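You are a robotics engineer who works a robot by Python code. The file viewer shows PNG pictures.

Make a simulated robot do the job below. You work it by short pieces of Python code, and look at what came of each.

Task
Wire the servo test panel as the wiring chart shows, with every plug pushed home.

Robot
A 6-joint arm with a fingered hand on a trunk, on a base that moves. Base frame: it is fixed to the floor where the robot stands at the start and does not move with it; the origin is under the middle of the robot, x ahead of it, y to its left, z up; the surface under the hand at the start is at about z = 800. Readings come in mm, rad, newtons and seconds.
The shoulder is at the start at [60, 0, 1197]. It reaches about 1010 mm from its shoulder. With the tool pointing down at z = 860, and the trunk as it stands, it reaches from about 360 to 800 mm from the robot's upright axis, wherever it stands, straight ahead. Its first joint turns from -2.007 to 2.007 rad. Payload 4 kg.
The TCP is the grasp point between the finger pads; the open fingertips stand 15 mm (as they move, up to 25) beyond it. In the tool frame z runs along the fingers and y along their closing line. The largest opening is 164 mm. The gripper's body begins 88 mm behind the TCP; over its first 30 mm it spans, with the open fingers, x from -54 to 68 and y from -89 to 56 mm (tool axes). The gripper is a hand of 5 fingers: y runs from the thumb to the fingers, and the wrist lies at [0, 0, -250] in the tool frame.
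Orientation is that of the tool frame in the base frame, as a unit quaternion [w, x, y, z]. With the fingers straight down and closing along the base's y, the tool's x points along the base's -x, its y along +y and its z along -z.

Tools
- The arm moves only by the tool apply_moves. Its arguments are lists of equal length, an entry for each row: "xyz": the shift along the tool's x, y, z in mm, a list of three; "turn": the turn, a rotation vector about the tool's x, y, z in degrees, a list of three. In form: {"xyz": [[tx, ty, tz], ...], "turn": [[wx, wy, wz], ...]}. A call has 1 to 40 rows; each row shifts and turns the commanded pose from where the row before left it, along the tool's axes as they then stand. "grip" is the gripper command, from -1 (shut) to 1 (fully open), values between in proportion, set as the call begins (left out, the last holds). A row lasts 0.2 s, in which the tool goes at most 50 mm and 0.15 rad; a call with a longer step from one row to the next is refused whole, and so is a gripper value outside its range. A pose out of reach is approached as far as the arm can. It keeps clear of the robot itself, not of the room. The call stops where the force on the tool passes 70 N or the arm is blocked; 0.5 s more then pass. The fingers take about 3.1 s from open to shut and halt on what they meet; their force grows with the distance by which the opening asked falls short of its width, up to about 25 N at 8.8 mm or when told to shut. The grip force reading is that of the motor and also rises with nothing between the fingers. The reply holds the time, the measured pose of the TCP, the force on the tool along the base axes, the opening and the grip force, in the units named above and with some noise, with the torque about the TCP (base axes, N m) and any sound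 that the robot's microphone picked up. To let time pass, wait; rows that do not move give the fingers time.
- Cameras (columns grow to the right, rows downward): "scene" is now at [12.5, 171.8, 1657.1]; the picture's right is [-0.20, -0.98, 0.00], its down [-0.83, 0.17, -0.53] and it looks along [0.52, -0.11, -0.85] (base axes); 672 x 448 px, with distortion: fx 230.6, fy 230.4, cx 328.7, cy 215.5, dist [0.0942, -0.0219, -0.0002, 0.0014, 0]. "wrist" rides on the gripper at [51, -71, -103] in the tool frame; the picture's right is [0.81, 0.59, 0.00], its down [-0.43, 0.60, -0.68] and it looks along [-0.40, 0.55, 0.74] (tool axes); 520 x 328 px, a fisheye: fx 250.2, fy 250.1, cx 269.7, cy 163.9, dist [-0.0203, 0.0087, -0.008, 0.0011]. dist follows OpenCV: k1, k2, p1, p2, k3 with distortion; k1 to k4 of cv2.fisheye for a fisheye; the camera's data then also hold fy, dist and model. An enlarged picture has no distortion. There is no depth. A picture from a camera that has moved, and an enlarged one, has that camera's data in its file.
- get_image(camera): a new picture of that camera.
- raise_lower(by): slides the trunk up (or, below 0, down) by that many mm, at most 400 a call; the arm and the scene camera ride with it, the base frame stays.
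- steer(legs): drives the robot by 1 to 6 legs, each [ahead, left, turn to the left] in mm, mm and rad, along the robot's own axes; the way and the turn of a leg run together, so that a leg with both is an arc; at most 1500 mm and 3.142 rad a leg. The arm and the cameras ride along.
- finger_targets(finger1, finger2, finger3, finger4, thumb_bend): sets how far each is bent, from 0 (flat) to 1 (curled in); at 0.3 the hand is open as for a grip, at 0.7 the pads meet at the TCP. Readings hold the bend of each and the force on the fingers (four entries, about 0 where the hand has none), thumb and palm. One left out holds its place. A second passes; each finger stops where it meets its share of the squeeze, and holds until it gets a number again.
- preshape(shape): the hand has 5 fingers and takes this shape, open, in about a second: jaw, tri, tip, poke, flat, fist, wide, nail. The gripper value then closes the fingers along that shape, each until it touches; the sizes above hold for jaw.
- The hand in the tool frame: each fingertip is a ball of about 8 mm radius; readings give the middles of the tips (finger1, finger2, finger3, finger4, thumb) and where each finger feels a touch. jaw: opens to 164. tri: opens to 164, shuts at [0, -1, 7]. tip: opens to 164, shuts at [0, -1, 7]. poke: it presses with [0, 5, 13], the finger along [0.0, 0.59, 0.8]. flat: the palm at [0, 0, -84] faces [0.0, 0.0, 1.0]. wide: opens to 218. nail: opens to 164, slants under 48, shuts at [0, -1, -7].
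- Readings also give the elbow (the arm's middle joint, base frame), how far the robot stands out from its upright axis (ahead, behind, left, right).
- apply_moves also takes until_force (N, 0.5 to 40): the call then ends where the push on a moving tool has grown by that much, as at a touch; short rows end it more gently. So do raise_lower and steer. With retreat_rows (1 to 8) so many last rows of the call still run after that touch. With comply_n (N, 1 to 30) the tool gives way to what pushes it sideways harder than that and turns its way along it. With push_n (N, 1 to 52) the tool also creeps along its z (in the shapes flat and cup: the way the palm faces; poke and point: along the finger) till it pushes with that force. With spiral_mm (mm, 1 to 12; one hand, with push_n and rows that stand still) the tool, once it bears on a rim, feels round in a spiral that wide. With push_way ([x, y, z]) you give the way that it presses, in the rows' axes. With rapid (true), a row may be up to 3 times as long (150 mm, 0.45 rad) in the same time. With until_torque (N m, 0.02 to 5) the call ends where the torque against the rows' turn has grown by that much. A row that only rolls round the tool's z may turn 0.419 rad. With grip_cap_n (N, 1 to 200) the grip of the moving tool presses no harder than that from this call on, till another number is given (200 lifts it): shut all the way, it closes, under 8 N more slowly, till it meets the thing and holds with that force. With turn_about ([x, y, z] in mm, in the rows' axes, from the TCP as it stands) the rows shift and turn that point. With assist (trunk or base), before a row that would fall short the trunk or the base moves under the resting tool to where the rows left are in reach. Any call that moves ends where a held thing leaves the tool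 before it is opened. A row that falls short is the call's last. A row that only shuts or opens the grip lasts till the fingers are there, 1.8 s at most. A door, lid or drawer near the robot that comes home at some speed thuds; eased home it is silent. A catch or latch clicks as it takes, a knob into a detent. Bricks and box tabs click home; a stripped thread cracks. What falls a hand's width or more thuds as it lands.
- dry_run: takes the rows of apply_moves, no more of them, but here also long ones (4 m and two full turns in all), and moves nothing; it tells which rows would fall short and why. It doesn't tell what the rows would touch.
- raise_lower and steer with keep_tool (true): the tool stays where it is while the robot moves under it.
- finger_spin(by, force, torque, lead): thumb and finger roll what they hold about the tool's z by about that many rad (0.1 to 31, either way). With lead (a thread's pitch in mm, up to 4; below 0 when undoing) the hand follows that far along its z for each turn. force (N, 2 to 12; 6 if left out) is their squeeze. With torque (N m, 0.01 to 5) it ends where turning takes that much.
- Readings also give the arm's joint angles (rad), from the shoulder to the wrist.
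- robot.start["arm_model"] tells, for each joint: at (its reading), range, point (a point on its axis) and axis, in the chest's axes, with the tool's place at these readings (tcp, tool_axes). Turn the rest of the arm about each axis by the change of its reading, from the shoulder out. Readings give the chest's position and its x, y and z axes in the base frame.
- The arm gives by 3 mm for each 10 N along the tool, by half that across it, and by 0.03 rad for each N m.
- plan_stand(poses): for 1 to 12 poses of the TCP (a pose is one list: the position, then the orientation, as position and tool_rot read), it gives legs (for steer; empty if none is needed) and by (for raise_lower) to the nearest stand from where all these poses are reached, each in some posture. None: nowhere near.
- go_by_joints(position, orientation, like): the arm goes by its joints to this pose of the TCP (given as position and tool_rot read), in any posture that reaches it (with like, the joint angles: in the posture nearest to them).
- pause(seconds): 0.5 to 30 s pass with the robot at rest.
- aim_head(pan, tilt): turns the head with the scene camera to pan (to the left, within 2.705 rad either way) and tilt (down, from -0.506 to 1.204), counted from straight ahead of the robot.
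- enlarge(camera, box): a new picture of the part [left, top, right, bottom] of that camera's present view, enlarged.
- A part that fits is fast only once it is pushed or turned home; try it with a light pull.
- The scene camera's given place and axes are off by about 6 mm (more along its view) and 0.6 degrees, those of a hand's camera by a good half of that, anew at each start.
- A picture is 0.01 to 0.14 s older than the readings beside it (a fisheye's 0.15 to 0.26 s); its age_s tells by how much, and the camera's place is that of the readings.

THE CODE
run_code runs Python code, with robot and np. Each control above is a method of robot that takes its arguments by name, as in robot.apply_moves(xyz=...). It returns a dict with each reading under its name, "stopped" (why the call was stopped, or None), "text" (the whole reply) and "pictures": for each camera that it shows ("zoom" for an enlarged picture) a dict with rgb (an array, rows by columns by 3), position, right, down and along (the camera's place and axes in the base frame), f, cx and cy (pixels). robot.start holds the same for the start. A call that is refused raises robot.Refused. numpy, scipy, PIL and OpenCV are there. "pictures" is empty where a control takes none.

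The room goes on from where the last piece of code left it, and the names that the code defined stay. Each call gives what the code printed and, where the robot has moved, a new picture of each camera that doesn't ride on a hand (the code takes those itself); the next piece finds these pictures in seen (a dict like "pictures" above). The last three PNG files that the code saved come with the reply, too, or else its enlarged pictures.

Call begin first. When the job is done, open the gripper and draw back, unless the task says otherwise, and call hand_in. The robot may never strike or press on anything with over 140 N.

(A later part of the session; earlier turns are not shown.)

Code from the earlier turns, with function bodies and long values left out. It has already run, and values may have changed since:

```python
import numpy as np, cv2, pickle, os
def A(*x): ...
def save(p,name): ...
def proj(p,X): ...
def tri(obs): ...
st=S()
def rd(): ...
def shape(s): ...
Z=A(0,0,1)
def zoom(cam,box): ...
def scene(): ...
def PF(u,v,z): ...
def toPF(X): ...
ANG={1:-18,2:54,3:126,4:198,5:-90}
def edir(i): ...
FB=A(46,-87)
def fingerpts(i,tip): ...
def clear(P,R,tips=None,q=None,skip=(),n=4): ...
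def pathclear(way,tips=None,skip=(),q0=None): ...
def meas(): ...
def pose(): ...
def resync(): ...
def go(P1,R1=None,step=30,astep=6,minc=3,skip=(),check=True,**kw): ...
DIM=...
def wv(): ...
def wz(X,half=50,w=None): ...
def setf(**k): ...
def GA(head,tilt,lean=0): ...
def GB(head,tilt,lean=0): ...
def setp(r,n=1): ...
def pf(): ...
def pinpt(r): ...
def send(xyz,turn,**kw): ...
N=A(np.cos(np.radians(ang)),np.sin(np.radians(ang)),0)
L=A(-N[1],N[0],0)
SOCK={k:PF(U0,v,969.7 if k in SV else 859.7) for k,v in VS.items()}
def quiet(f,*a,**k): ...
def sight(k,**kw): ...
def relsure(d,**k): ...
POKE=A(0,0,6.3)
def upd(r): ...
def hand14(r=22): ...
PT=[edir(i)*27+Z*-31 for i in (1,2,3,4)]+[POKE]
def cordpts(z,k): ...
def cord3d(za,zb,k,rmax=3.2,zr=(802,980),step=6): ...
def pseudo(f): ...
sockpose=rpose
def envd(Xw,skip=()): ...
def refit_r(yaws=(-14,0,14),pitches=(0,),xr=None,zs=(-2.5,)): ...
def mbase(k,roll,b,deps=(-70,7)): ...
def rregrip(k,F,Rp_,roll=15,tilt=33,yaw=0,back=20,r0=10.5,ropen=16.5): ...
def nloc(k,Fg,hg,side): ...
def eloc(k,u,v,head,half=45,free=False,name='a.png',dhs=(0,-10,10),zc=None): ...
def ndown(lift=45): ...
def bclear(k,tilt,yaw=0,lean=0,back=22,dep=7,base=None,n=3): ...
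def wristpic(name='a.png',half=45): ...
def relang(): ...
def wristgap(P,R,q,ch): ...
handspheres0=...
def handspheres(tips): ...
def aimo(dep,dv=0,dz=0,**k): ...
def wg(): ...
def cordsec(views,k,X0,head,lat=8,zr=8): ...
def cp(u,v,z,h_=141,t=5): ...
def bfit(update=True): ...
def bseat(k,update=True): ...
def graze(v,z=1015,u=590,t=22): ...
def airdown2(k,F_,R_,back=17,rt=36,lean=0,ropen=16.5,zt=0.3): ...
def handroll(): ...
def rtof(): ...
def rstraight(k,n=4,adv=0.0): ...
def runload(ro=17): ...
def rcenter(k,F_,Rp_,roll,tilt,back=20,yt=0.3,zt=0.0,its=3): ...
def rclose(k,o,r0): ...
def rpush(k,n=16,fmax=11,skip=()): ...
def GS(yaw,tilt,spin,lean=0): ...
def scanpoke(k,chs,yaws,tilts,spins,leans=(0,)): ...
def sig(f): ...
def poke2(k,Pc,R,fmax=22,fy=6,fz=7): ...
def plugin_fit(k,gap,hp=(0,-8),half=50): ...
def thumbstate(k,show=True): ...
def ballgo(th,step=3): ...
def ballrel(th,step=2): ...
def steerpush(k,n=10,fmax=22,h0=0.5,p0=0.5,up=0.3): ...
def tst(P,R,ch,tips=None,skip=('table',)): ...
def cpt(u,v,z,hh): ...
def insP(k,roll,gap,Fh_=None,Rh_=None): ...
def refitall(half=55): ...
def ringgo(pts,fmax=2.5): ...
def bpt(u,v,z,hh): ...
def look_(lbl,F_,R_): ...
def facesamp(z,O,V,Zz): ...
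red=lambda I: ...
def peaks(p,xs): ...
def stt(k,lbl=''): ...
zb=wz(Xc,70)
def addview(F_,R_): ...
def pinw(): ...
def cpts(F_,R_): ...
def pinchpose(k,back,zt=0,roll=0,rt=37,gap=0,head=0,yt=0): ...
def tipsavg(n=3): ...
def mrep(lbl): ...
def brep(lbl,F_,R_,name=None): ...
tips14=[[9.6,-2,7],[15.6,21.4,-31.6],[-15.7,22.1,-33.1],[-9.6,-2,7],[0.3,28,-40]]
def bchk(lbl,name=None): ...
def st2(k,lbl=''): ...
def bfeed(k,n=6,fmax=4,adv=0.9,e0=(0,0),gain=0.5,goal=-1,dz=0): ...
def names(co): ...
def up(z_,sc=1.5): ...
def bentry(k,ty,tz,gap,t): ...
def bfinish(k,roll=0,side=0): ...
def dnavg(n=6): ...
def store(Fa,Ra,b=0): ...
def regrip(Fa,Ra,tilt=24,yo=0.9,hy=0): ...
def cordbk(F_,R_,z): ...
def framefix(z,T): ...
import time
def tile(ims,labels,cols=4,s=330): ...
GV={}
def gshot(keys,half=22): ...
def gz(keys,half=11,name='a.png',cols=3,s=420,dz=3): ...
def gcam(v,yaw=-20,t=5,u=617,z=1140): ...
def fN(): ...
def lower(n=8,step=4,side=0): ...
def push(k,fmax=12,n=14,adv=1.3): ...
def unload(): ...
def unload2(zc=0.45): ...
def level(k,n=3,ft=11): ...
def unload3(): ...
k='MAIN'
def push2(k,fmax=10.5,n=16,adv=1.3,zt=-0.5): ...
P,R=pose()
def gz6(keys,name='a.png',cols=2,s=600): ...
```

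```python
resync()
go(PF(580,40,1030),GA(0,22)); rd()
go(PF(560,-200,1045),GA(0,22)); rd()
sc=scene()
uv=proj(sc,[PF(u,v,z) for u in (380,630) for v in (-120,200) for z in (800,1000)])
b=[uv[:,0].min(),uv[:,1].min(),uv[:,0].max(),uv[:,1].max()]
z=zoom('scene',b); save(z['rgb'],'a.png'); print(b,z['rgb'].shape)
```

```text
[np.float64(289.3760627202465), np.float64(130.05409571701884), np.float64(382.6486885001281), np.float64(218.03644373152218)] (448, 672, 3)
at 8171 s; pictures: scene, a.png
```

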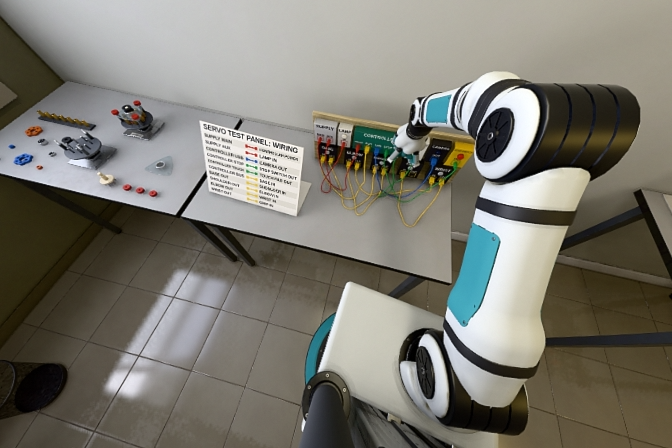

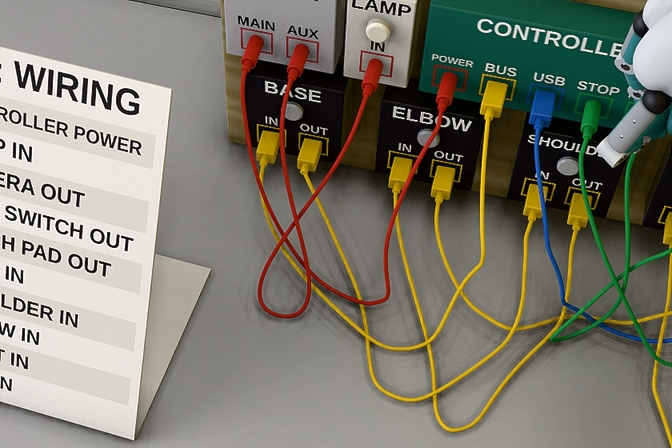

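```python
ims=[];ls=[]
resync()
for kk,vc in (('GI',-200),('SO',-173),('SI',-133),('EO',-62),('EI',8)):
    gcam(vc,yaw=0,t=22,z=1137)
    z=wz(SOCK[kk]-N*6+Z*5,8); GV[kk]=z
    sc_=z['f']/np.linalg.norm(A(z['position'])-SOCK[kk]-Z*5)
    im=z['rgb']; c=proj(z,[SOCK[kk]-N*6+Z*5])[0]; h=int(16*sc_)
    x0=int(np.clip(c[0]-h,0,im.shape[1]-2*h)); y0=int(np.clip(c[1]-h,0,im.shape[0]-2*h))
    ims.append(im[y0:y0+2*h,x0:x0+2*h]); ls.append(kk+' 32mm wide')
save(tile(ims,ls,3,448),'a.png')
```

```text
at 8178 s; pictures: scene, a.png
```

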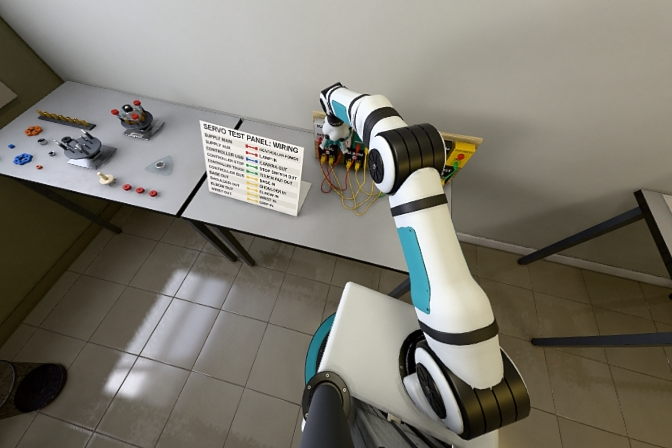

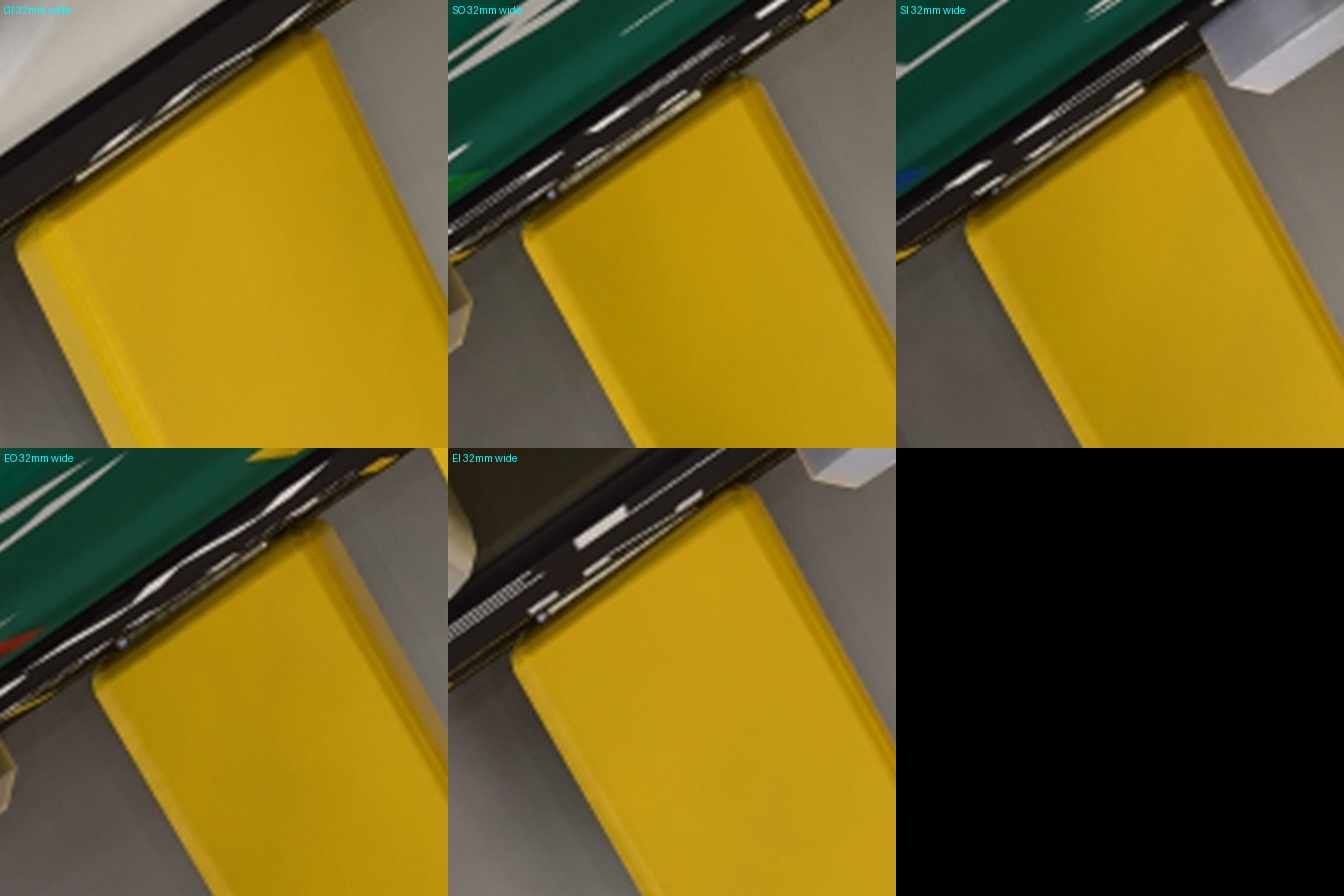

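```python
print(np.round(PT,0), np.round(tips14,0), POKE)
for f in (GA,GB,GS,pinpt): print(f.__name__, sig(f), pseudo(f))
C,rad,nm=handspheres(PT)
import collections
for n_ in dict.fromkeys(nm):
    idx=[i for i,x in enumerate(nm) if x==n_]
    print(n_, np.round(C[idx].min(0)), np.round(C[idx].max(0)), np.round(np.max(np.array(rad)[idx])))
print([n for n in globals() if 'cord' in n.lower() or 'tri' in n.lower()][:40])
```

```text
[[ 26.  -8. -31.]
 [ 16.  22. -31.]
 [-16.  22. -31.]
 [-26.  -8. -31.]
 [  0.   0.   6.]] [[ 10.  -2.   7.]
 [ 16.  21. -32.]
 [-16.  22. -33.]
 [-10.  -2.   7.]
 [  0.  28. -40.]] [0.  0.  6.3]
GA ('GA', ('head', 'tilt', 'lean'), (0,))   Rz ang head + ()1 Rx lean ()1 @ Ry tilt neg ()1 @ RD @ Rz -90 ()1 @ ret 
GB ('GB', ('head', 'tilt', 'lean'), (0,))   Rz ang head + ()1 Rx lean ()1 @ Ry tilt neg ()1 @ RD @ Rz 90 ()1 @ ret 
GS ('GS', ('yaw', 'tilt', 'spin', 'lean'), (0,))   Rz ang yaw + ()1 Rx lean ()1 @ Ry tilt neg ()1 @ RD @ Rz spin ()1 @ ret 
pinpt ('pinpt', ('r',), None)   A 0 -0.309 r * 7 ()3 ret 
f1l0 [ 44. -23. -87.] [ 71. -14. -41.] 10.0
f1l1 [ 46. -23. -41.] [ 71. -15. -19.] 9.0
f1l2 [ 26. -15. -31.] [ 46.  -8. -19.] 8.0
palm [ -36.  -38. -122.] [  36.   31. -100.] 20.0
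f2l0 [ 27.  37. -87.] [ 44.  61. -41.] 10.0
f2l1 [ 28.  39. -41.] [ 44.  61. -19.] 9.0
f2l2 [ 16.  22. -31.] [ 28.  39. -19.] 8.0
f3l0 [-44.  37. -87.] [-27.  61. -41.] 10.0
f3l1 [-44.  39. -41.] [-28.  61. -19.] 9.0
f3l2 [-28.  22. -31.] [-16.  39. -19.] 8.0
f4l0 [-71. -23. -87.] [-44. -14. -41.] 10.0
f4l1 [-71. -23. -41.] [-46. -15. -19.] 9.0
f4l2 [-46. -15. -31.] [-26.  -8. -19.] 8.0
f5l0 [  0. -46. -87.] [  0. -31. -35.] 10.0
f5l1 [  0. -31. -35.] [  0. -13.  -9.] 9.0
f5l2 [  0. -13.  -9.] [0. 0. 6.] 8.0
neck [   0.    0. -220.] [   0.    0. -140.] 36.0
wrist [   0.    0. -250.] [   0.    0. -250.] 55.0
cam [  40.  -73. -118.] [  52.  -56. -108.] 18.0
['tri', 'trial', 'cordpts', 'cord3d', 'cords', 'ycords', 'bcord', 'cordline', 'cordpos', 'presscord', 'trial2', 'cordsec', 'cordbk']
at 8178 s; pictures: none, as the robot has not moved
```

```python
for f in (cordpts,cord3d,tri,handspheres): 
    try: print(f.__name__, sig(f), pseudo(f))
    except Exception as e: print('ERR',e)
resync()
go(PF(530,-10,1075),GA(0,22)); rd()
print(clear(*pose()))
shape('flat'); rd()
FT=np.array(st.r['fingertips']); print(FT, st.r.get('bend'), [kk for kk in st.r.keys()])
save(wv()['rgb'],'a.png')
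```

```text
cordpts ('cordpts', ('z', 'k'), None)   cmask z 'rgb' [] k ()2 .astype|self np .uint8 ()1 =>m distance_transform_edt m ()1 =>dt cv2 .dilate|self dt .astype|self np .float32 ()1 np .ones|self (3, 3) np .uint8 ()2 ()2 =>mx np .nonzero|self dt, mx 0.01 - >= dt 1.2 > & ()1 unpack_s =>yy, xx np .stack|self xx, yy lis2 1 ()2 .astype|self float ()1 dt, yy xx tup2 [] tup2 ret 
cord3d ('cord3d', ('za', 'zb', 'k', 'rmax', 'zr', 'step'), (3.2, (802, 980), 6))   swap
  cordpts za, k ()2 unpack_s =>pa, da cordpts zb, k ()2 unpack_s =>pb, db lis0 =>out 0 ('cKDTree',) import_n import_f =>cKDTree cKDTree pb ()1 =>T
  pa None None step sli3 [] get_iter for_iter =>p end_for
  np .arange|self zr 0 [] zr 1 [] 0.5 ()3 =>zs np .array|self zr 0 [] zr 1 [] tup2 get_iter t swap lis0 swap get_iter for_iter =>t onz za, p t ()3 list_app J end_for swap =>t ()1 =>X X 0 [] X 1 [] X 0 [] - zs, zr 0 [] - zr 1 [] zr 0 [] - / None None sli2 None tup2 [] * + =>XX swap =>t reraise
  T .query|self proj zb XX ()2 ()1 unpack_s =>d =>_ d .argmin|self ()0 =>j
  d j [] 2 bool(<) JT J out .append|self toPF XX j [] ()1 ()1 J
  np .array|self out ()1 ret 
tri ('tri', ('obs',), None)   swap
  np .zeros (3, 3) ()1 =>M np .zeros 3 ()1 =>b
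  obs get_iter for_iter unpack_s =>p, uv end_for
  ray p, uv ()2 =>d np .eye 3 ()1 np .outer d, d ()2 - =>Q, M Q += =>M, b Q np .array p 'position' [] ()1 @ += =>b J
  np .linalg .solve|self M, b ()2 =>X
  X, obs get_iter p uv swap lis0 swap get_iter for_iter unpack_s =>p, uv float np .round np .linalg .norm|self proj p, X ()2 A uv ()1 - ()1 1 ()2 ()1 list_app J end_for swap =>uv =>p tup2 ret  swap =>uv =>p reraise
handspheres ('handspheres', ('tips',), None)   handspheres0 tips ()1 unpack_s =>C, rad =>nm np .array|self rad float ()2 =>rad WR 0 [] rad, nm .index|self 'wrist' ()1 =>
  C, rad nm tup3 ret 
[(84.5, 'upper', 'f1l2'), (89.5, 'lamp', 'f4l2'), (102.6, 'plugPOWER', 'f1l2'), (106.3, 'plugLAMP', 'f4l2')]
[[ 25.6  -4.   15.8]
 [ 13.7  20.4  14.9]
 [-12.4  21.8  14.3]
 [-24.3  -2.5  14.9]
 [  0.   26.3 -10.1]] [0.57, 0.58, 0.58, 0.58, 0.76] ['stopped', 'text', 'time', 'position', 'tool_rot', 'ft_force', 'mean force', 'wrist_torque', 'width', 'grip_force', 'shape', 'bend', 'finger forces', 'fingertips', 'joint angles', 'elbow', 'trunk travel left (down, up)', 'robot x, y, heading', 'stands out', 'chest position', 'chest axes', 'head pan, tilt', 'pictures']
at 8181 s; pictures: scene, a.png
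```

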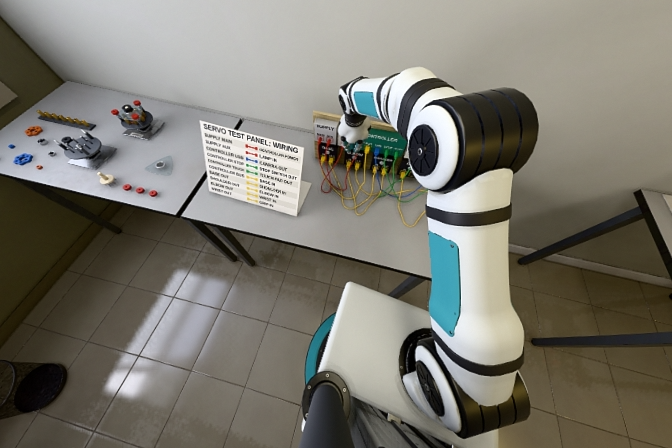

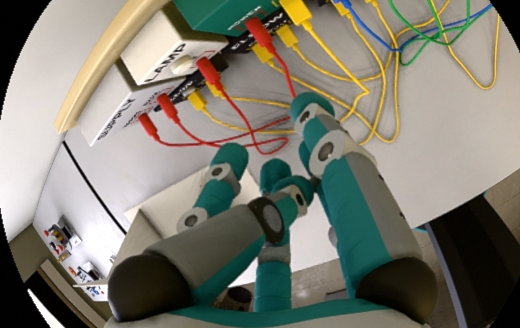

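```python
upd(robot.pause(seconds=2.5)); rd()
print(st.r['fingertips'], st.r['bend'], st.r['shape'], st.r['finger forces'])
shape('flat'); upd(robot.pause(seconds=2)); rd()
print(st.r['fingertips'], st.r['bend'], st.r['shape'], st.r['finger forces'])
save(wv()['rgb'],'a.png')
print(pseudo(hand14)); print(pseudo(setf)); print(pseudo(handspheres0))
```

```text
[[25.6, -4.0, 15.8], [13.7, 20.4, 14.9], [-12.4, 21.8, 14.3], [-26.4, -1.4, 15.3], [0.0, 26.3, -10.1]] [0.57, 0.58, 0.58, 0.57, 0.76] flat [0.1, 0.0, 0.0, 0.0, 0.0, 0.1]
[[25.6, -4.0, 15.8], [13.7, 20.4, 14.9], [-12.4, 21.8, 14.3], [-26.4, -1.4, 15.3], [0.0, 26.3, -10.1]] [0.57, 0.58, 0.58, 0.57, 0.76] flat [0.0, 0.1, 0.1, 0.0, 0.0, 0.1]
  st .r 'shape' [] 'poke' bool(!=) JF shape 'poke' ()1 rd ()0
  setf 45 45 ('f1', 'f4') ()2 setf 45 45 ('f1', 'f4') ()2 ft 1.0 ('thumb_bend',) ()1 ft 1.0 ('thumb_bend',) ()1 setp 30 ()1 setp r ()1
  st .r 'bend' [] =>b, b 4 [] 0.95 bool(>) JF abs b 1 [] 0.75 - ()1 0.03 bool(<) JF abs b 2 [] 0.75 - ()1 0.03 bool(<) JT  b ()0 raise_va ret None
  map0 =>o
  k .items|self ()0 get_iter for_iter unpack_s =>n, r end_for
  int n 1 [] ()1 =>i
  i 5 bool(==) JF 0.6 26 r - 203 / + o 'thumb_bend' => J
  0.6 28.7 r - 205 / + o 'finger' i format_s str2 => J
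  ft () map0 o dict_mer ()1 ret 
  swap swap swap
  lis0 =>out
  range 1 6 ()2 get_iter for_iter =>i end_for
  fingerpts i, tips i 1 - [] ()2 =>p
  enumerate zip p None -1 binary_s p 1 None binary_s ()2 ()1 get_iter for_iter unpack_s =>j unpack_s =>a, b end_for
  np .linspace|self 0 1 j 0 bool(==) JF 7 J 4 ()3 get_iter for_iter =>t, out .append|self a, b a - t * + j 0 bool(==) JF 10 J j 1 bool(==) JF 9 J 8.5 'f' i format_s 'l' j format_s str4 tup3 ()1 J end_for J
  out .append|self edir i ()1 38 * Z -100 * + 18 'palm' tup3 ()1 out .append|self edir i ()1 20 * Z -122 * + 20 'palm' tup3 ()1 J
  range -140 -225 -20 ()3 get_iter for_iter =>z, out .append|self A 0 0 z ()3 36 'neck' tup3 ()1 J end_for
  out .append|self A 0 0 -250 ()3 55 'wrist' tup3 ()1
  out .append|self A 52 -73 -108 ()3 18 'cam' tup3 ()1 out .append|self A 40 -56 -118 ()3 14 'cam' tup3 ()1
  np .array|self out get_iter o swap lis0 swap get_iter for_iter =>o, o 0 [] list_app J end_for swap =>o ()1 A out get_iter o swap lis0 swap get_iter for_iter =>o, o 1 [] list_app J end_for swap =>o ()1 out get_iter o swap lis0 swap get_iter for_iter =>o, o 2 [] list_app J end_for swap =>o tup3 ret  swap =>o reraise swap =>o reraise swap =>o reraise
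at 8188 s; pictures: scene, a.png
```

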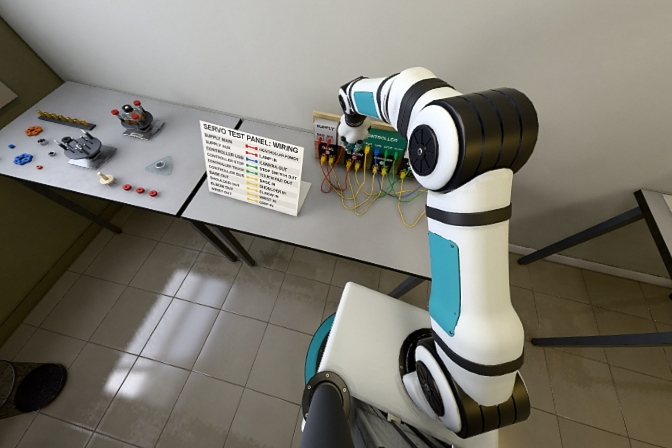

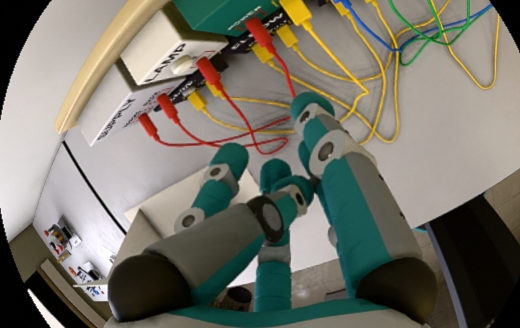

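```python
FT=np.array(st.r['fingertips'])
za=wz(PF(545,90,880),135)
resync(); go(PF(530,-190,1075),GA(0,22)); rd()
sc=scene()
uv=proj(sc,[PF(u,v,z) for u in (420,630) for v in (-60,180) for z in (800,1000)])
b=[uv[:,0].min(),uv[:,1].min(),uv[:,0].max(),uv[:,1].max()]
zb=zoom('scene',b)
save(za['rgb'],'a.png'); save(zb['rgb'],'b.png')
print(zb['position'], za['position'])
```

```text
Traceback (most recent call last):
  File "code883", line 3, in <module>
    resync(); go(PF(530,-190,1075),GA(0,22)); rd()
              ~~^^^^^^^^^^^^^^^^^^^^^^^^^^^^
  File "code534", line 4, in handspheres
    C,rad,nm=handspheres0(tips); rad=np.array(rad,float); rad[nm.index('wrist')]=WR[0]
             ~~~~~~~~~~~~^^^^^^
IndexError: invalid index to scalar variable.
at 8188 s; pictures: 18088_zoom.png
```

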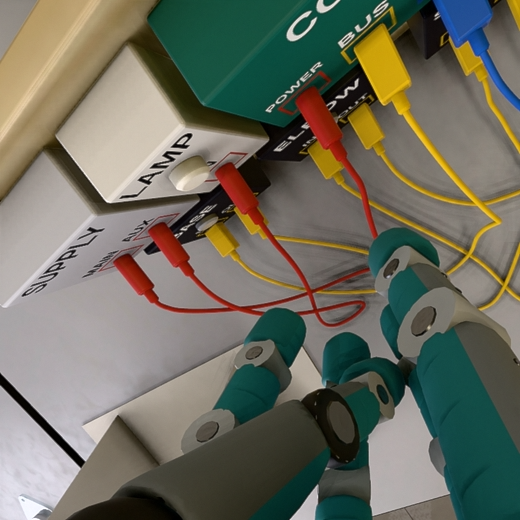

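```python
print(pseudo(fingerpts)); print(pseudo(edir))
import types
users=[n for n,f in list(globals().items()) if isinstance(f,types.FunctionType) and 'FT' in f.__code__.co_names]
print(users)
mine=['GV','tile','gshot','gz','gcam','fN','lower','push','unload','unload2','unload3','level','push2','gz6','C','rad','nm','idx','b','sc','uv','im','c','h','x0','y0','ims','ls','ks','Rg','Pg','Pp','Rp','Pq','Rq','dn','ok','d','tp','za','zb','z0','z1','im0','im1','Lb','out','roll','rt','vc','zc','t','v','yaw','m','f','Image','ImageDraw','kk']
def names(co):
    s=set()
    import dis
    for ins in dis.get_instructions(co):
        if ins.opname in('LOAD_GLOBAL','LOAD_NAME'): s.add(ins.argval)
    for c_ in co.co_consts:
        if isinstance(c_,types.CodeType): s|=names(c_)
    return s
new={'tile','gshot','gz','gcam','fN','lower','push','unload','unload2','unload3','level','push2','gz6','names'}
for n,fn in list(globals().items()):
    if isinstance(fn,types.FunctionType) and fn.__globals__ is globals() and n not in new:
        s=names(fn.__code__)&set(mine+['FT'])
        s-={'Image','ImageDraw'}
        if s: print(n,s)
```

```text
swap
  edir i ()1 =>e A A tip ()1 e @ tip 2 [] ()2 =>t
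  A FT get_iter f swap lis0 swap get_iter for_iter =>f np .linalg .norm|self t A f 0 [] ()1 - ()1 list_app J end_for swap =>f ()1 =>d np .argsort|self d ()1 None 2 binary_s =>I 1 d, I [] 0.001 + 2 ** / =>w, w w .sum|self ()0 /= =>w swap =>f reraise
  7 I contains JT 8 I contains JF I None 1 binary_s =>I A 1.0 lis1 ()1 =>w
  sum <fn> zip w, I ()2 get_iter ()0 ()1 =>pip sum <fn> zip w, I ()2 get_iter ()0 ()1 =>dip
  e tup1 <fn> set_func =>f
  f FB ()1 f pip ()1 f dip ()1 A tip ()1 lis4 ret 
  A np .cos|self np .radians|self ANG i [] ()1 ()1 np .sin|self np .radians|self ANG i [] ()1 ()1 0 ()3 ret 
['fingerpts']
fingerpts {'FT'}
peck {'Rp'}
ngrab {'z0'}
nprop {'z0'}
ndown {'z0'}
at 8188 s; pictures: none, as the robot has not moved
```

```python
FLAT=np.array(FT); print(FB, ANG)
from scipy.optimize import brentq
LK=(54.2,32.5,21.5); KAP=0.82
def _chain(a0,t2):
    a=[a0,a0-t2,a0-t2-KAP*t2]; p=[np.array(FB,float)]
    for l,aa in zip(LK,a): p.append(p[-1]+l*np.array([np.sin(aa),np.cos(aa)]))
    return p
_T2=np.linspace(0,2.2,221); _D=np.array([np.linalg.norm(_chain(0,t)[-1]-np.array(FB,float)) for t in _T2])
import functools
@functools.lru_cache(4096)
def _fp(r,zz):
    d=np.array([r,zz])-np.array(FB,float); D=np.linalg.norm(d)
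    t2=float(np.interp(-D,-_D,_T2)); e=_chain(0,t2)[-1]-np.array(FB,float)
    a0=np.arctan2(d[0],d[1])-np.arctan2(e[0],e[1])
    return _chain(a0,t2)
def fingerpts(i,tip):
    e=edir(i); p=_fp(round(float(A(tip)@e),1),round(float(tip[2]),1))
    return [e*q[0]+np.array([0,0,q[1]]) for q in p[:3]]+[A(tip)]
for nm_,T_ in (('poke',PT),('14',tips14),('flat',FLAT)):
    print(nm_,[np.round(fingerpts(i,T_[i-1])[1:3]).tolist() for i in (1,2,5)])
Pq,Rq=pinchpose('USB',DIM['B']['L']+9,0,0,30)
print(tst(Pq,Rq,st.r['chest position'],tips=tips14,skip=('table','plugUSB')))
print(clear(*pose()))
```

```text
[ 46. -87.] {1: -18, 2: 54, 3: 126, 4: 198, 5: -90}
poke [[[68.0, -22.0, -39.0], [43.0, -14.0, -20.0]], [[42.0, 58.0, -39.0], [27.0, 37.0, -20.0]], [[0.0, -35.0, -34.0], [0.0, -17.0, -7.0]]]
14 [[[42.0, -14.0, -33.0], [26.0, -8.0, -5.0]], [[42.0, 58.0, -39.0], [26.0, 36.0, -20.0]], [[0.0, -23.0, -38.0], [-0.0, 9.0, -30.0]]]
flat [[[45.0, -15.0, -33.0], [36.0, -12.0, -2.0]], [[28.0, 39.0, -33.0], [22.0, 30.0, -2.0]], [[0.0, -18.0, -41.0], [-0.0, 7.0, -20.0]]]
(0.66, [-0.5, 0.3, -2.3], (3.6, 'plugBUS', 'f4l1'))
[(79.0, 'upper', 'f1l2'), (81.7, 'lamp', 'f4l2'), (93.6, 'plugPOWER', 'f1l2'), (95.1, 'plugBUS', 'f1l2')]
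at 8188 s; pictures: none, as the robot has not moved
```

```python
resync(); go(PF(530,-190,1075),GA(0,22)); rd()
sc=scene()
uv=proj(sc,[PF(u,v,z) for u in (420,630) for v in (-60,180) for z in (800,1000)])
b=[uv[:,0].min(),uv[:,1].min(),uv[:,0].max(),uv[:,1].max()]
zb=zoom('scene',b)
save(zb['rgb'],'b.png')
X=cord3d(zb,za,'R',step=8)
X=X[(X[:,0]<600)]
print(len(X)); print(np.round(X[np.argsort(-X[:,2])][::2]).astype(int).tolist())
```

```text
81
[[560, 105, 970], [581, -24, 966], [577, 107, 964], [583, 146, 962], [588, 43, 962], [579, 44, 960], [549, -16, 958], [577, 145, 957], [582, -21, 951], [560, 48, 944], [541, 101, 938], [563, 138, 931], [544, 102, 926], [543, 101, 922], [539, 98, 913], [546, 127, 902], [538, 123, 900], [537, 122, 898], [539, 118, 882], [548, 76, 878], [546, 78, 873], [535, 113, 872], [532, 110, 867], [502, 73, 864], [547, 86, 855], [482, 62, 850], [493, 61, 841], [494, 106, 833], [490, 65, 828], [556, 7, 825], [482, 109, 820], [478, 108, 817], [477, 107, 814], [473, 103, 806], [528, 110, 806], [476, 70, 803], [539, 109, 802], [528, 111, 802], [534, 110, 802], [469, 86, 802], [471, 79, 802]]
at 8190 s; pictures: scene, b.png
```

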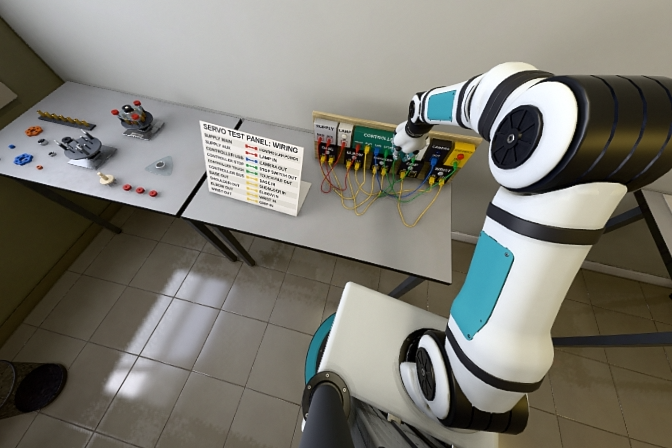

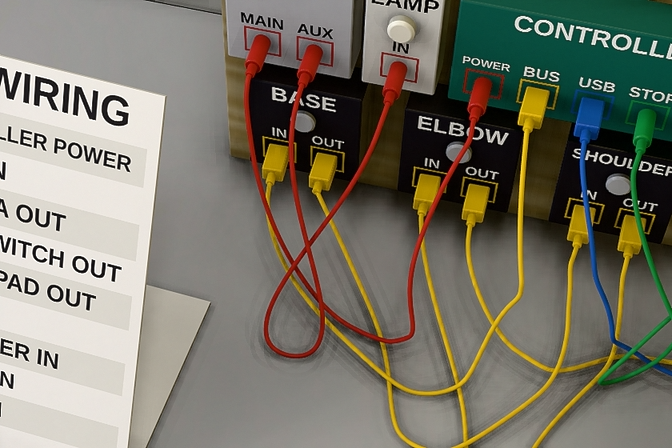

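```python
def poly(pts,n=6):
    pts=np.array(pts,float); return np.vstack([np.linspace(a,b,n,endpoint=False) for a,b in zip(pts[:-1],pts[1:])])
cM=poly([(584,143,966),(572,141,950),(560,137,928),(546,127,902),(535,113,872),(525,92,840),(518,55,812),(515,15,804)])
cA=poly([(584,103,968),(562,104,950),(543,101,922),(520,90,885),(500,73,855),(485,63,825),(472,75,803),(475,103,808),(494,106,833),(530,92,855),(548,77,878),(560,48,944),(584,40,964)])
CW=np.array([PF(*p) for p in np.vstack([cM,cA])])
Cf,rf,nf=handspheres(FLAT)
Lb=DIM['Y']['L']
tgt=SOCK['BI']-N*(Lb+8)+Z*2.5
res=[]
t0=time.time()
for fi in range(4):
  for yaw in range(-10,46,8):
    for tilt in (30,38,46,54,62):
      for spin in range(-180,180,22):
        R_=GS(yaw,tilt,spin)
        P_=tgt-R_@FLAT[fi]
        Xs=P_+Cf@R_.T
        if (Xs[:,2]-rf).min()<815: continue
        # other fingers must not be ahead near BI / BO
        dd=np.linalg.norm(Xs[:,None,:]-CW[None],axis=2)-rf[:,None]-1.7
        pen=np.clip(-dd.min(0),0,None).sum()
        res.append((pen,fi,yaw,tilt,spin))
print(len(res),time.time()-t0)
res.sort(); good=[]
for pen,fi,yaw,tilt,spin in res:
    R_=GS(yaw,tilt,spin); P_=tgt-R_@FLAT[fi]
    c_=clear(P_+N*3,R_,tips=FLAT,skip=('plugBI',),n=1)[0]
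    if c_[0]<7: continue
    # other fingers vs BI
    Xs=P_+N*3+Cf@R_.T; msk=np.array([not n_.startswith('f%d'%(fi+1)) for n_ in nf])
    dB=(envd(Xs[msk],())['plugBI']-rf[msk]).min()
    if dB<4: continue
    Ft=R_.T@(-N); e=edir(fi+1); ax=FLAT[fi]-(e*46+np.array([0,0,-87.])); ax/=np.linalg.norm(ax)
    nrm=np.cross(e,[0,0,1.]); inp=np.cross(nrm,ax); inp*=np.sign(inp@-e)
    good.append((round(pen),fi+1,yaw,tilt,spin,c_,round(dB),'close %.2f out %.2f ax %.2f'%(Ft@inp,abs(Ft@nrm),-Ft@ax)))
    if len(good)>=30 or time.time()-t0>100: break
for g_ in good: print(g_)
```

```text
2212 1.1830558776855469
(0, 2, 22, 38, -136, (8.5, 'lower', 'f1l1'), 4, 'close 0.38 out 0.78 ax 0.50')
(0, 2, 22, 46, -136, (9.9, 'plugBO', 'f2l1'), 6, 'close 0.41 out 0.69 ax 0.59')
(0, 2, 22, 54, -136, (9.7, 'plugBO', 'f2l1'), 8, 'close 0.44 out 0.59 ax 0.67')
(0, 2, 22, 62, -136, (9.7, 'plugBO', 'f2l1'), 10, 'close 0.47 out 0.48 ax 0.73')
(0, 2, 30, 62, -180, (12.6, 'plugBO', 'f2l1'), 11, 'close 0.79 out 0.04 ax 0.62')
(0, 3, 22, 54, 150, (9.6, 'plugBO', 'f3l1'), 7, 'close 0.46 out 0.58 ax 0.69')
(0, 3, 30, 62, 106, (9.5, 'plugBO', 'f3l1'), 9, 'close 0.79 out 0.01 ax 0.62')
(0, 4, 14, 38, -26, (16.4, 'knob', 'f4l1'), 17, 'close 0.82 out 0.35 ax 0.42')
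(0, 4, 14, 46, -26, (19.2, 'knob', 'f4l1'), 16, 'close 0.76 out 0.33 ax 0.54')
(0, 4, 22, 30, -26, (13.4, 'knob', 'f4l1'), 20, 'close 0.82 out 0.48 ax 0.28')
(0, 3, 22, 62, 150, (9.8, 'plugBO', 'f3l1'), 8, 'close 0.49 out 0.47 ax 0.75')
(0, 1, 22, 38, -48, (8.5, 'plugLAMP', 'cam'), 15, 'close 0.16 out 0.82 ax 0.52')
(1, 3, 22, 46, 150, (9.6, 'plugBO', 'f3l1'), 6, 'close 0.43 out 0.68 ax 0.61')
(1, 4, 14, 54, -26, (16.6, 'table', 'f1l2'), 15, 'close 0.67 out 0.32 ax 0.64')
(1, 4, 14, 30, -26, (13.7, 'knob', 'f4l1'), 19, 'close 0.88 out 0.36 ax 0.30')
(1, 4, 22, 38, 84, (12.8, 'plugBO', 'f4l1'), 7, 'close 0.32 out 0.79 ax 0.57')
(2, 3, 22, 38, 150, (9.7, 'plugBO', 'f3l1'), 5, 'close 0.41 out 0.77 ax 0.52')
(2, 4, 22, 38, -26, (15.8, 'knob', 'f4l1'), 18, 'close 0.77 out 0.47 ax 0.40')
(2, 1, 14, 38, -136, (13.0, 'chart', 'neck'), 15, 'close 0.89 out 0.12 ax 0.43')
(2, 4, 30, 46, 84, (9.9, 'plugBO', 'f4l1'), 9, 'close 0.48 out 0.69 ax 0.58')
(2, 3, 30, 54, 106, (10.4, 'plugBO', 'f3l1'), 10, 'close 0.83 out 0.09 ax 0.54')
(2, 1, 30, 62, -114, (16.1, 'table', 'f3l1'), 13, 'close 0.78 out 0.03 ax 0.63')
(2, 4, 30, 54, 84, (10.1, 'plugBO', 'f4l1'), 9, 'close 0.51 out 0.60 ax 0.65')
(2, 4, 22, 46, 84, (12.9, 'plugBO', 'f4l1'), 8, 'close 0.36 out 0.71 ax 0.65')
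(3, 2, 30, 54, -136, (7.4, 'plugBO', 'f2l1'), 9, 'close 0.56 out 0.57 ax 0.59')
(3, 4, 22, 54, 84, (13.2, 'plugBO', 'f4l1'), 9, 'close 0.39 out 0.61 ax 0.72')
(3, 1, 22, 30, -136, (15.6, 'plugBO', 'f2l2'), 14, 'close 0.96 out 0.02 ax 0.28')
(3, 2, 30, 54, 172, (15.3, 'plugBO', 'f2l1'), 10, 'close 0.84 out 0.02 ax 0.54')
(3, 4, 22, 62, 84, (13.3, 'plugBO', 'f4l1'), 10, 'close 0.43 out 0.50 ax 0.78')
(4, 4, 30, 38, 84, (9.9, 'plugBO', 'f4l1'), 8, 'close 0.44 out 0.77 ax 0.50')
at 8190 s; pictures: none, as the robot has not moved
```

```python
def evalp(fi,yaw,tilt,spin,ik=False):
    R_=GS(yaw,tilt,spin); P_=tgt-R_@FLAT[fi]
    way=[P_+N*4,P_-N*6]+[P_-N*6-R_[:,2]*s for s in (20,45,70,100,130)]
    cmin=99; cw=None; pen=0; dmin=99
    for Pw in way:
        Xs=Pw+Cf@R_.T
        dd=np.linalg.norm(Xs[:,None,:]-CW[None],axis=2)-rf[:,None]-1.7
        pen=max(pen,np.clip(-dd.min(0),0,None).sum()); dmin=min(dmin,dd.min())
        c_=clear(Pw,R_,tips=FLAT,skip=('plugBI',),n=1)[0]
        if c_[0]<cmin: cmin=c_[0]; cw=c_
    Ft=R_.T@(-N); e=edir(fi+1); ax=FLAT[fi]-(e*46+np.array([0,0,-87.])); ax/=np.linalg.norm(ax)
    nrm=np.cross(e,[0,0,1.]); inp=np.cross(nrm,ax); inp*=np.sign(inp@-e)
    o=[round(pen),round(dmin),fi+1,yaw,tilt,spin,cw,'cl %.2f'%(Ft@inp)]
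    if ik: o+= [tst(way[0],R_,st.r['chest position'],tips=FLAT,skip=('plugBI',)),tst(way[-1],R_,st.r['chest position'],tips=FLAT,skip=('plugBI',))]
    return o
cands=[]
for fi,sp0 in ((0,-48),(1,-136),(2,150),(3,84),(3,-26),(0,-136)):
    for yaw in (12,18,24):
        for tilt in (40,48,56):
            for ds in (-12,0,12):
                o=evalp(fi,yaw,tilt,sp0+ds)
                if o[6][0]>=7: cands.append(o)
cands.sort(key=lambda o:(o[0],-o[1]))
for o in cands[:16]: print(evalp(o[2]-1,*o[3:6],ik=True))
```

```text
[8, -4, 1, 18, 40, -136, (9.5, 'chart', 'f5l0'), 'cl 0.89', (0.53, [-1.2, 0.2, -2.5], (15.5, 'plugBO', 'f2l2')), (0.89, [-1.6, 0.2, -2.1], (10.9, 'chart', 'f4l0'))]
[15, -7, 4, 18, 48, -26, (18.5, 'knob', 'f4l1'), 'cl 0.71', (0.62, [-2.2, 0.3, 0.4], (18.5, 'knob', 'f4l1')), (0.48, [-2.4, 0.4, 0.7], (29.8, 'chart', 'f3l0'))]
[16, -7, 4, 18, 56, -26, (15.3, 'table', 'f2l1'), 'cl 0.63', (0.32, [-2.5, 0.5, 0.7], (15.3, 'table', 'f2l1')), (0.28, [-2.6, 0.6, 0.9], (34.3, 'chart', 'f3l0'))]
[16, -9, 4, 18, 40, -26, (15.8, 'knob', 'f4l1'), 'cl 0.78', (1.2, [-1.3, 0.2, -0.5], (15.8, 'knob', 'f4l1')), (0.85, [-1.7, 0.2, -0.0], (25.2, 'chart', 'f3l0'))]
[18, -6, 4, 24, 40, -26, (15.3, 'knob', 'f4l1'), 'cl 0.74', (1.22, [-1.4, 0.1, -0.5], (15.3, 'knob', 'f4l1')), (0.78, [-2.1, 0.1, 0.2], (39.1, 'chart', 'f3l0'))]
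[19, -6, 4, 24, 40, 84, (7.3, 'chart', 'f2l0'), 'cl 0.36', (1.11, [-0.9, 0.2, 1.0], (11.3, 'plugBO', 'f4l1')), (0.92, [-1.5, 0.2, 1.6], (7.3, 'chart', 'f2l0'))]
[19, -8, 4, 12, 40, -38, (15.6, 'chart', 'f3l0'), 'cl 0.74', (1.14, [-1.3, 0.3, -0.6], (17.0, 'knob', 'f4l1')), (0.89, [-1.5, 0.3, -0.3], (15.6, 'chart', 'f3l0'))]
[20, -6, 4, 18, 40, -38, (16.8, 'knob', 'f4l1'), 'cl 0.69', (1.2, [-1.3, 0.2, -0.7], (16.8, 'knob', 'f4l1')), (0.85, [-1.7, 0.2, -0.2], (30.4, 'chart', 'f3l0'))]
[20, -8, 1, 24, 56, -60, (9.3, 'plugBO', 'f1l1'), 'cl 0.43', (0.23, [-2.6, 0.4, 0.2], (9.3, 'plugBO', 'f1l1')), (0.16, [-2.7, 0.5, 0.3], (18.9, 'chart', 'f4l0'))]
[20, -8, 4, 18, 48, -38, (18.3, 'plugBO', 'f1l2'), 'cl 0.62', (0.61, [-2.3, 0.3, 0.2], (18.3, 'plugBO', 'f1l2')), (0.46, [-2.4, 0.4, 0.4], (35.1, 'chart', 'f3l0'))]
[21, -6, 4, 24, 56, 72, (9.5, 'plugBO', 'f4l1'), 'cl 0.55', (0.2, [-2.7, 0.4, 2.5], (9.5, 'plugBO', 'f4l1')), (0.15, [-2.7, 0.6, 2.6], (16.4, 'chart', 'f2l0'))]
[22, -7, 1, 24, 48, -48, (9.2, 'plugBO', 'f1l1'), 'cl 0.25', (0.72, [-2.1, 0.2, -0.1], (9.2, 'plugBO', 'f1l1')), (0.41, [-2.5, 0.3, 0.2], (9.7, 'chart', 'f3l0'))]
[22, -7, 2, 24, 56, -136, (8.4, 'plugBO', 'f2l1'), 'cl 0.48', (0.22, [-2.6, 0.4, -1.1], (8.4, 'plugBO', 'f2l1')), (0.16, [-2.7, 0.6, -1.0], (23.6, 'chart', 'f4l0'))]
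[24, -6, 4, 12, 40, -26, (10.6, 'chart', 'f3l0'), 'cl 0.82', (1.13, [-1.3, 0.3, -0.4], (16.3, 'knob', 'f4l1')), (0.89, [-1.5, 0.3, -0.1], (10.6, 'chart', 'f3l0'))]
[24, -7, 1, 24, 56, -48, (8.9, 'plugBO', 'f1l1'), 'cl 0.31', (0.23, [-2.6, 0.4, 0.4], (8.9, 'plugBO', 'f1l1')), (0.16, [-2.7, 0.5, 0.5], (15.3, 'chart', 'f3l0'))]
[24, -8, 4, 24, 56, 96, (7.9, 'chart', 'cam'), 'cl 0.31', (0.1, [-2.6, 0.4, 2.9], (14.1, 'plugBO', 'f4l1')), (-0.02, [-2.7, 0.6, 3.0], (14.9, 'chart', 'f1l0'))]
at 8190 s; pictures: none, as the robot has not moved
```

```python
k='BI'; fi=3
Rb=GS(18,40,-38); Pb=tgt-Rb@FLAT[fi]
resync()
send([[0,0,0]],[[0,0,0]],grip_cap_n=200); rd()
print(st.r['fingertips'], st.r['shape'])
Pst=Pb-N*6-Rb[:,2]*130
Ppre=Pst+Z*100-L*40
print(np.round(toPF(Pst)),np.round(toPF(Ppre)), tst(Ppre,Rb,st.r['chest position'],tips=FLAT), np.round(st.r['joint angles'],2))
print(pathclear([pose(),(Ppre,Rb),(Pst,Rb),(Pb-N*6,Rb)],skip=('plugBI',)))
```

```text
[[25.6, -4.0, 15.8], [13.7, 20.4, 14.9], [-12.4, 21.8, 14.3], [-26.4, -1.4, 15.3], [0.0, 26.3, -10.1]] flat
[484.  82. 960.] [ 484.   42. 1060.] (0.74, [-1.1, 0.2, -0.9], (68.2, 'chart', 'f3l1')) [-0.3   0.52  0.    1.7  -0.14  0.55 -2.84]
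{'q': array([-0.71,  1.16,  0.  ,  1.28, -1.45,  0.19, -0.56]), 'margin': 0.23, 'err': 0.0, 'dq': 0.3, 'clear': (24.1, 'plugBO', 'f4l2')}
at 8191 s; pictures: scene
```

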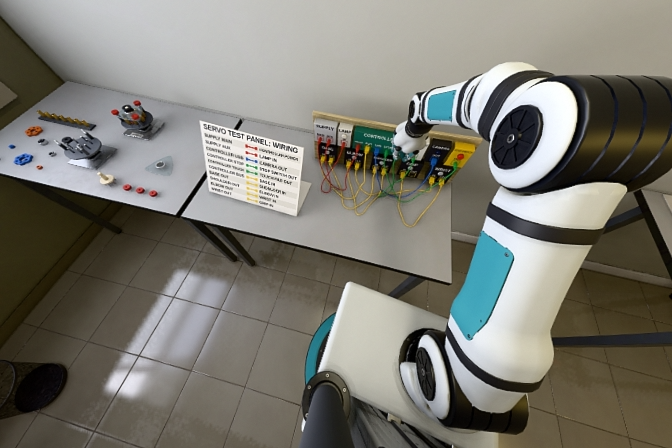

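```python
go(Ppre,Rb,step=20,astep=4); rd()
go(Pst,Rb,step=15); rd()
print(np.round(fN(),1), np.round(toPF(meas()[0]-Pst),1), np.round(st.r['joint angles'],2))
z=wz(SOCK['BI']-N*45+Z*20,90); save(z['rgb'],'a.png')
save(wv()['rgb'],'b.png')
```

```text
[0.  0.  0.2] [-0.5  0.1 -0.3] [-0.75  0.78  0.    1.72 -1.74  0.22 -0.23]
at 8197 s; pictures: scene, a.png, b.png
```

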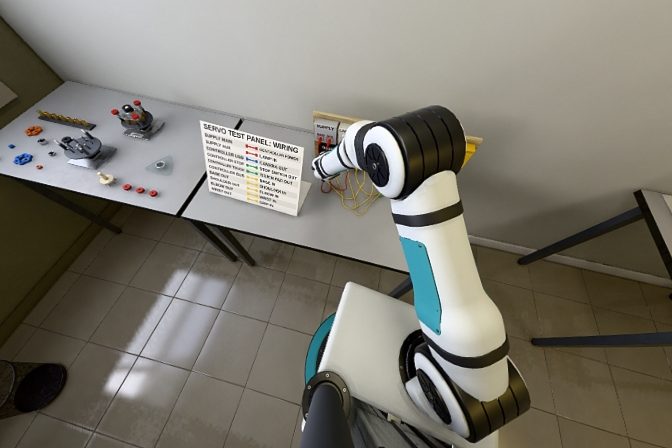

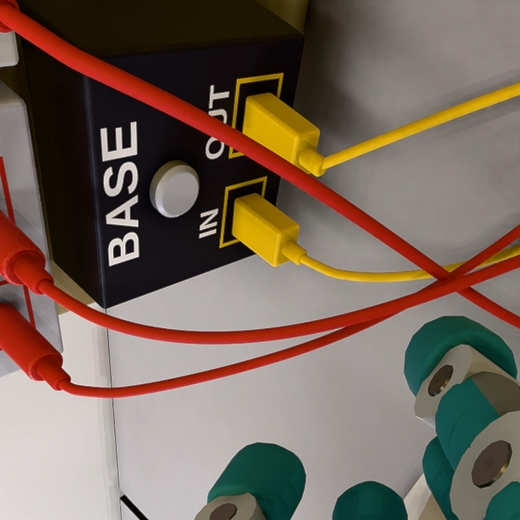

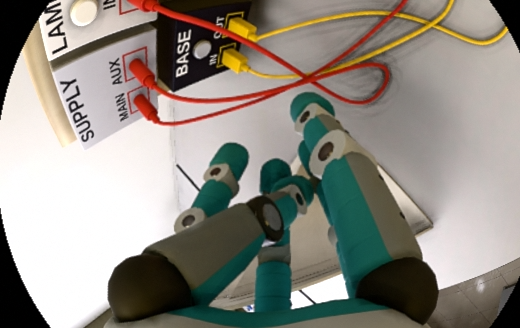

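```python
st.sk=None; d=sight('BI')
F_,R_,im=sockpose('BI',1.0); save(im,'b.png')
dcor=np.zeros(3) if d is None else np.clip(d,-2.5,2.5)
Pb2=Pb+PF(*dcor)-PF(0,0,0)
print(np.round(toPF(Pb2-Pb),1))
resync()
for s in (110,90,70,50,35):
    go(Pb2-N*8-Rb[:,2]*s,Rb,step=8,skip=('plugBI',)); f=fN()
    print(s,np.round(f,1),st.r['finger forces'])
    if np.linalg.norm(f)>2: break
save(wv()['rgb'],'a.png')
```

```text
no sight
in socket [ 1.6 -0.8 -1.1] [2.7 0.2] 171 0.064
[0. 0. 0.]
110 [ 0.3  0.4 -0.2] [0.0, 0.1, 0.1, 0.0, 0.0, 0.0]
90 [-0.1  0.1 -0. ] [0.1, 0.1, 0.0, 0.1, 0.0, 0.0]
70 [ 0.2  0.1 -0.1] [0.0, 0.1, 0.0, 0.1, 0.0, 0.0]
50 [-0.1  0.3  0.3] [0.1, 0.0, 0.0, 0.0, 0.0, 0.1]
35 [0.  0.1 0.1] [0.0, 0.1, 0.0, 0.0, 0.0, 0.1]
at 8204 s; pictures: scene, b.png, a.png
```

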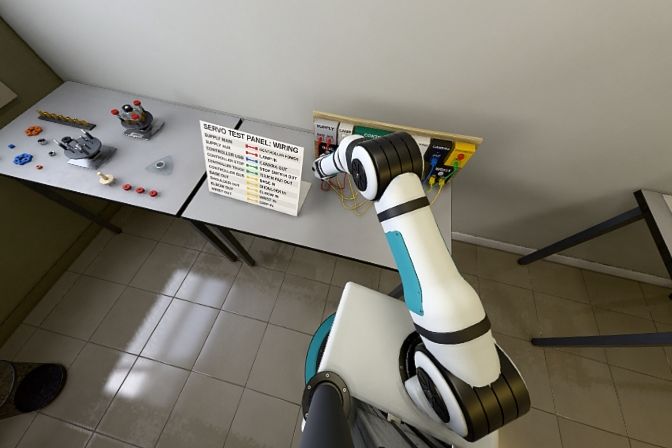

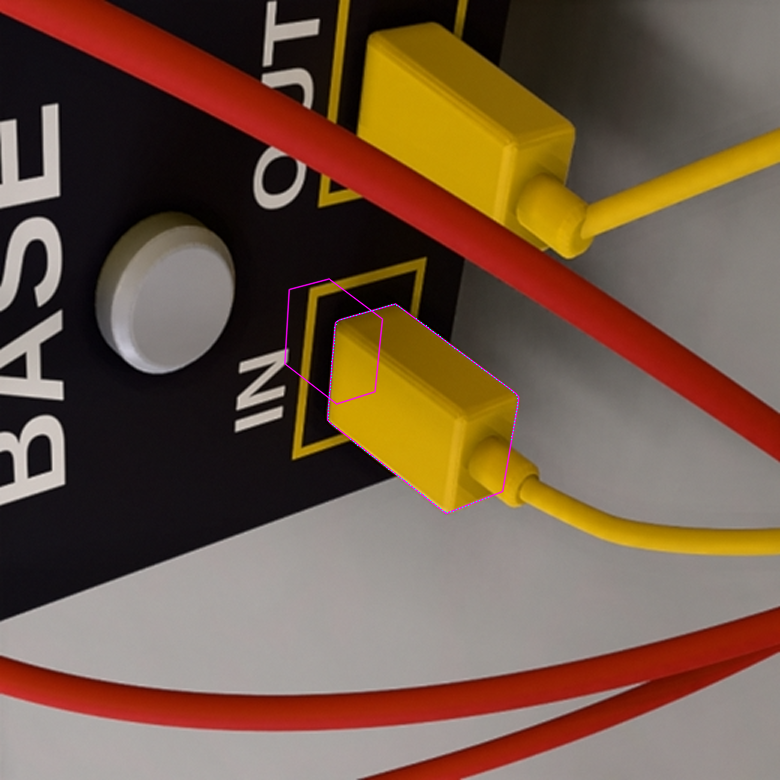

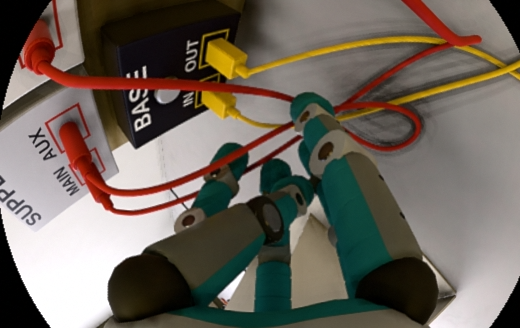

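```python
Pb2=Pb+L*(-0.5)+Z*(-0.3)
for s in (22,10,0):
    go(Pb2-N*9-Rb[:,2]*s,Rb,step=5,skip=('plugBI',)); f=fN()
    print(s,np.round(f,1),st.r['finger forces'])
    if np.linalg.norm(f)>2: break
P,R=meas(); print(np.round(toPF(P+R@A(st.r['fingertips'][3])-SOCK['BI']),1))
save(wv()['rgb'],'a.png'); save(wz(SOCK['BI']-N*25,42)['rgb'],'b.png')
```

```text
22 [0.4 0.3 0.5] [0.0, 0.0, 0.1, 0.0, 0.0, 0.0]
10 [ 0.1 -0.6  0.7] [0.1, 0.0, 0.1, 0.0, 0.0, 0.0]
0 [-1.6 -0.4  2.4] [0.1, 0.0, 0.0, 1.6, 0.0, 0.0]
[-45.8  -1.2   2.4]
at 8209 s; pictures: scene, a.png, b.png
```

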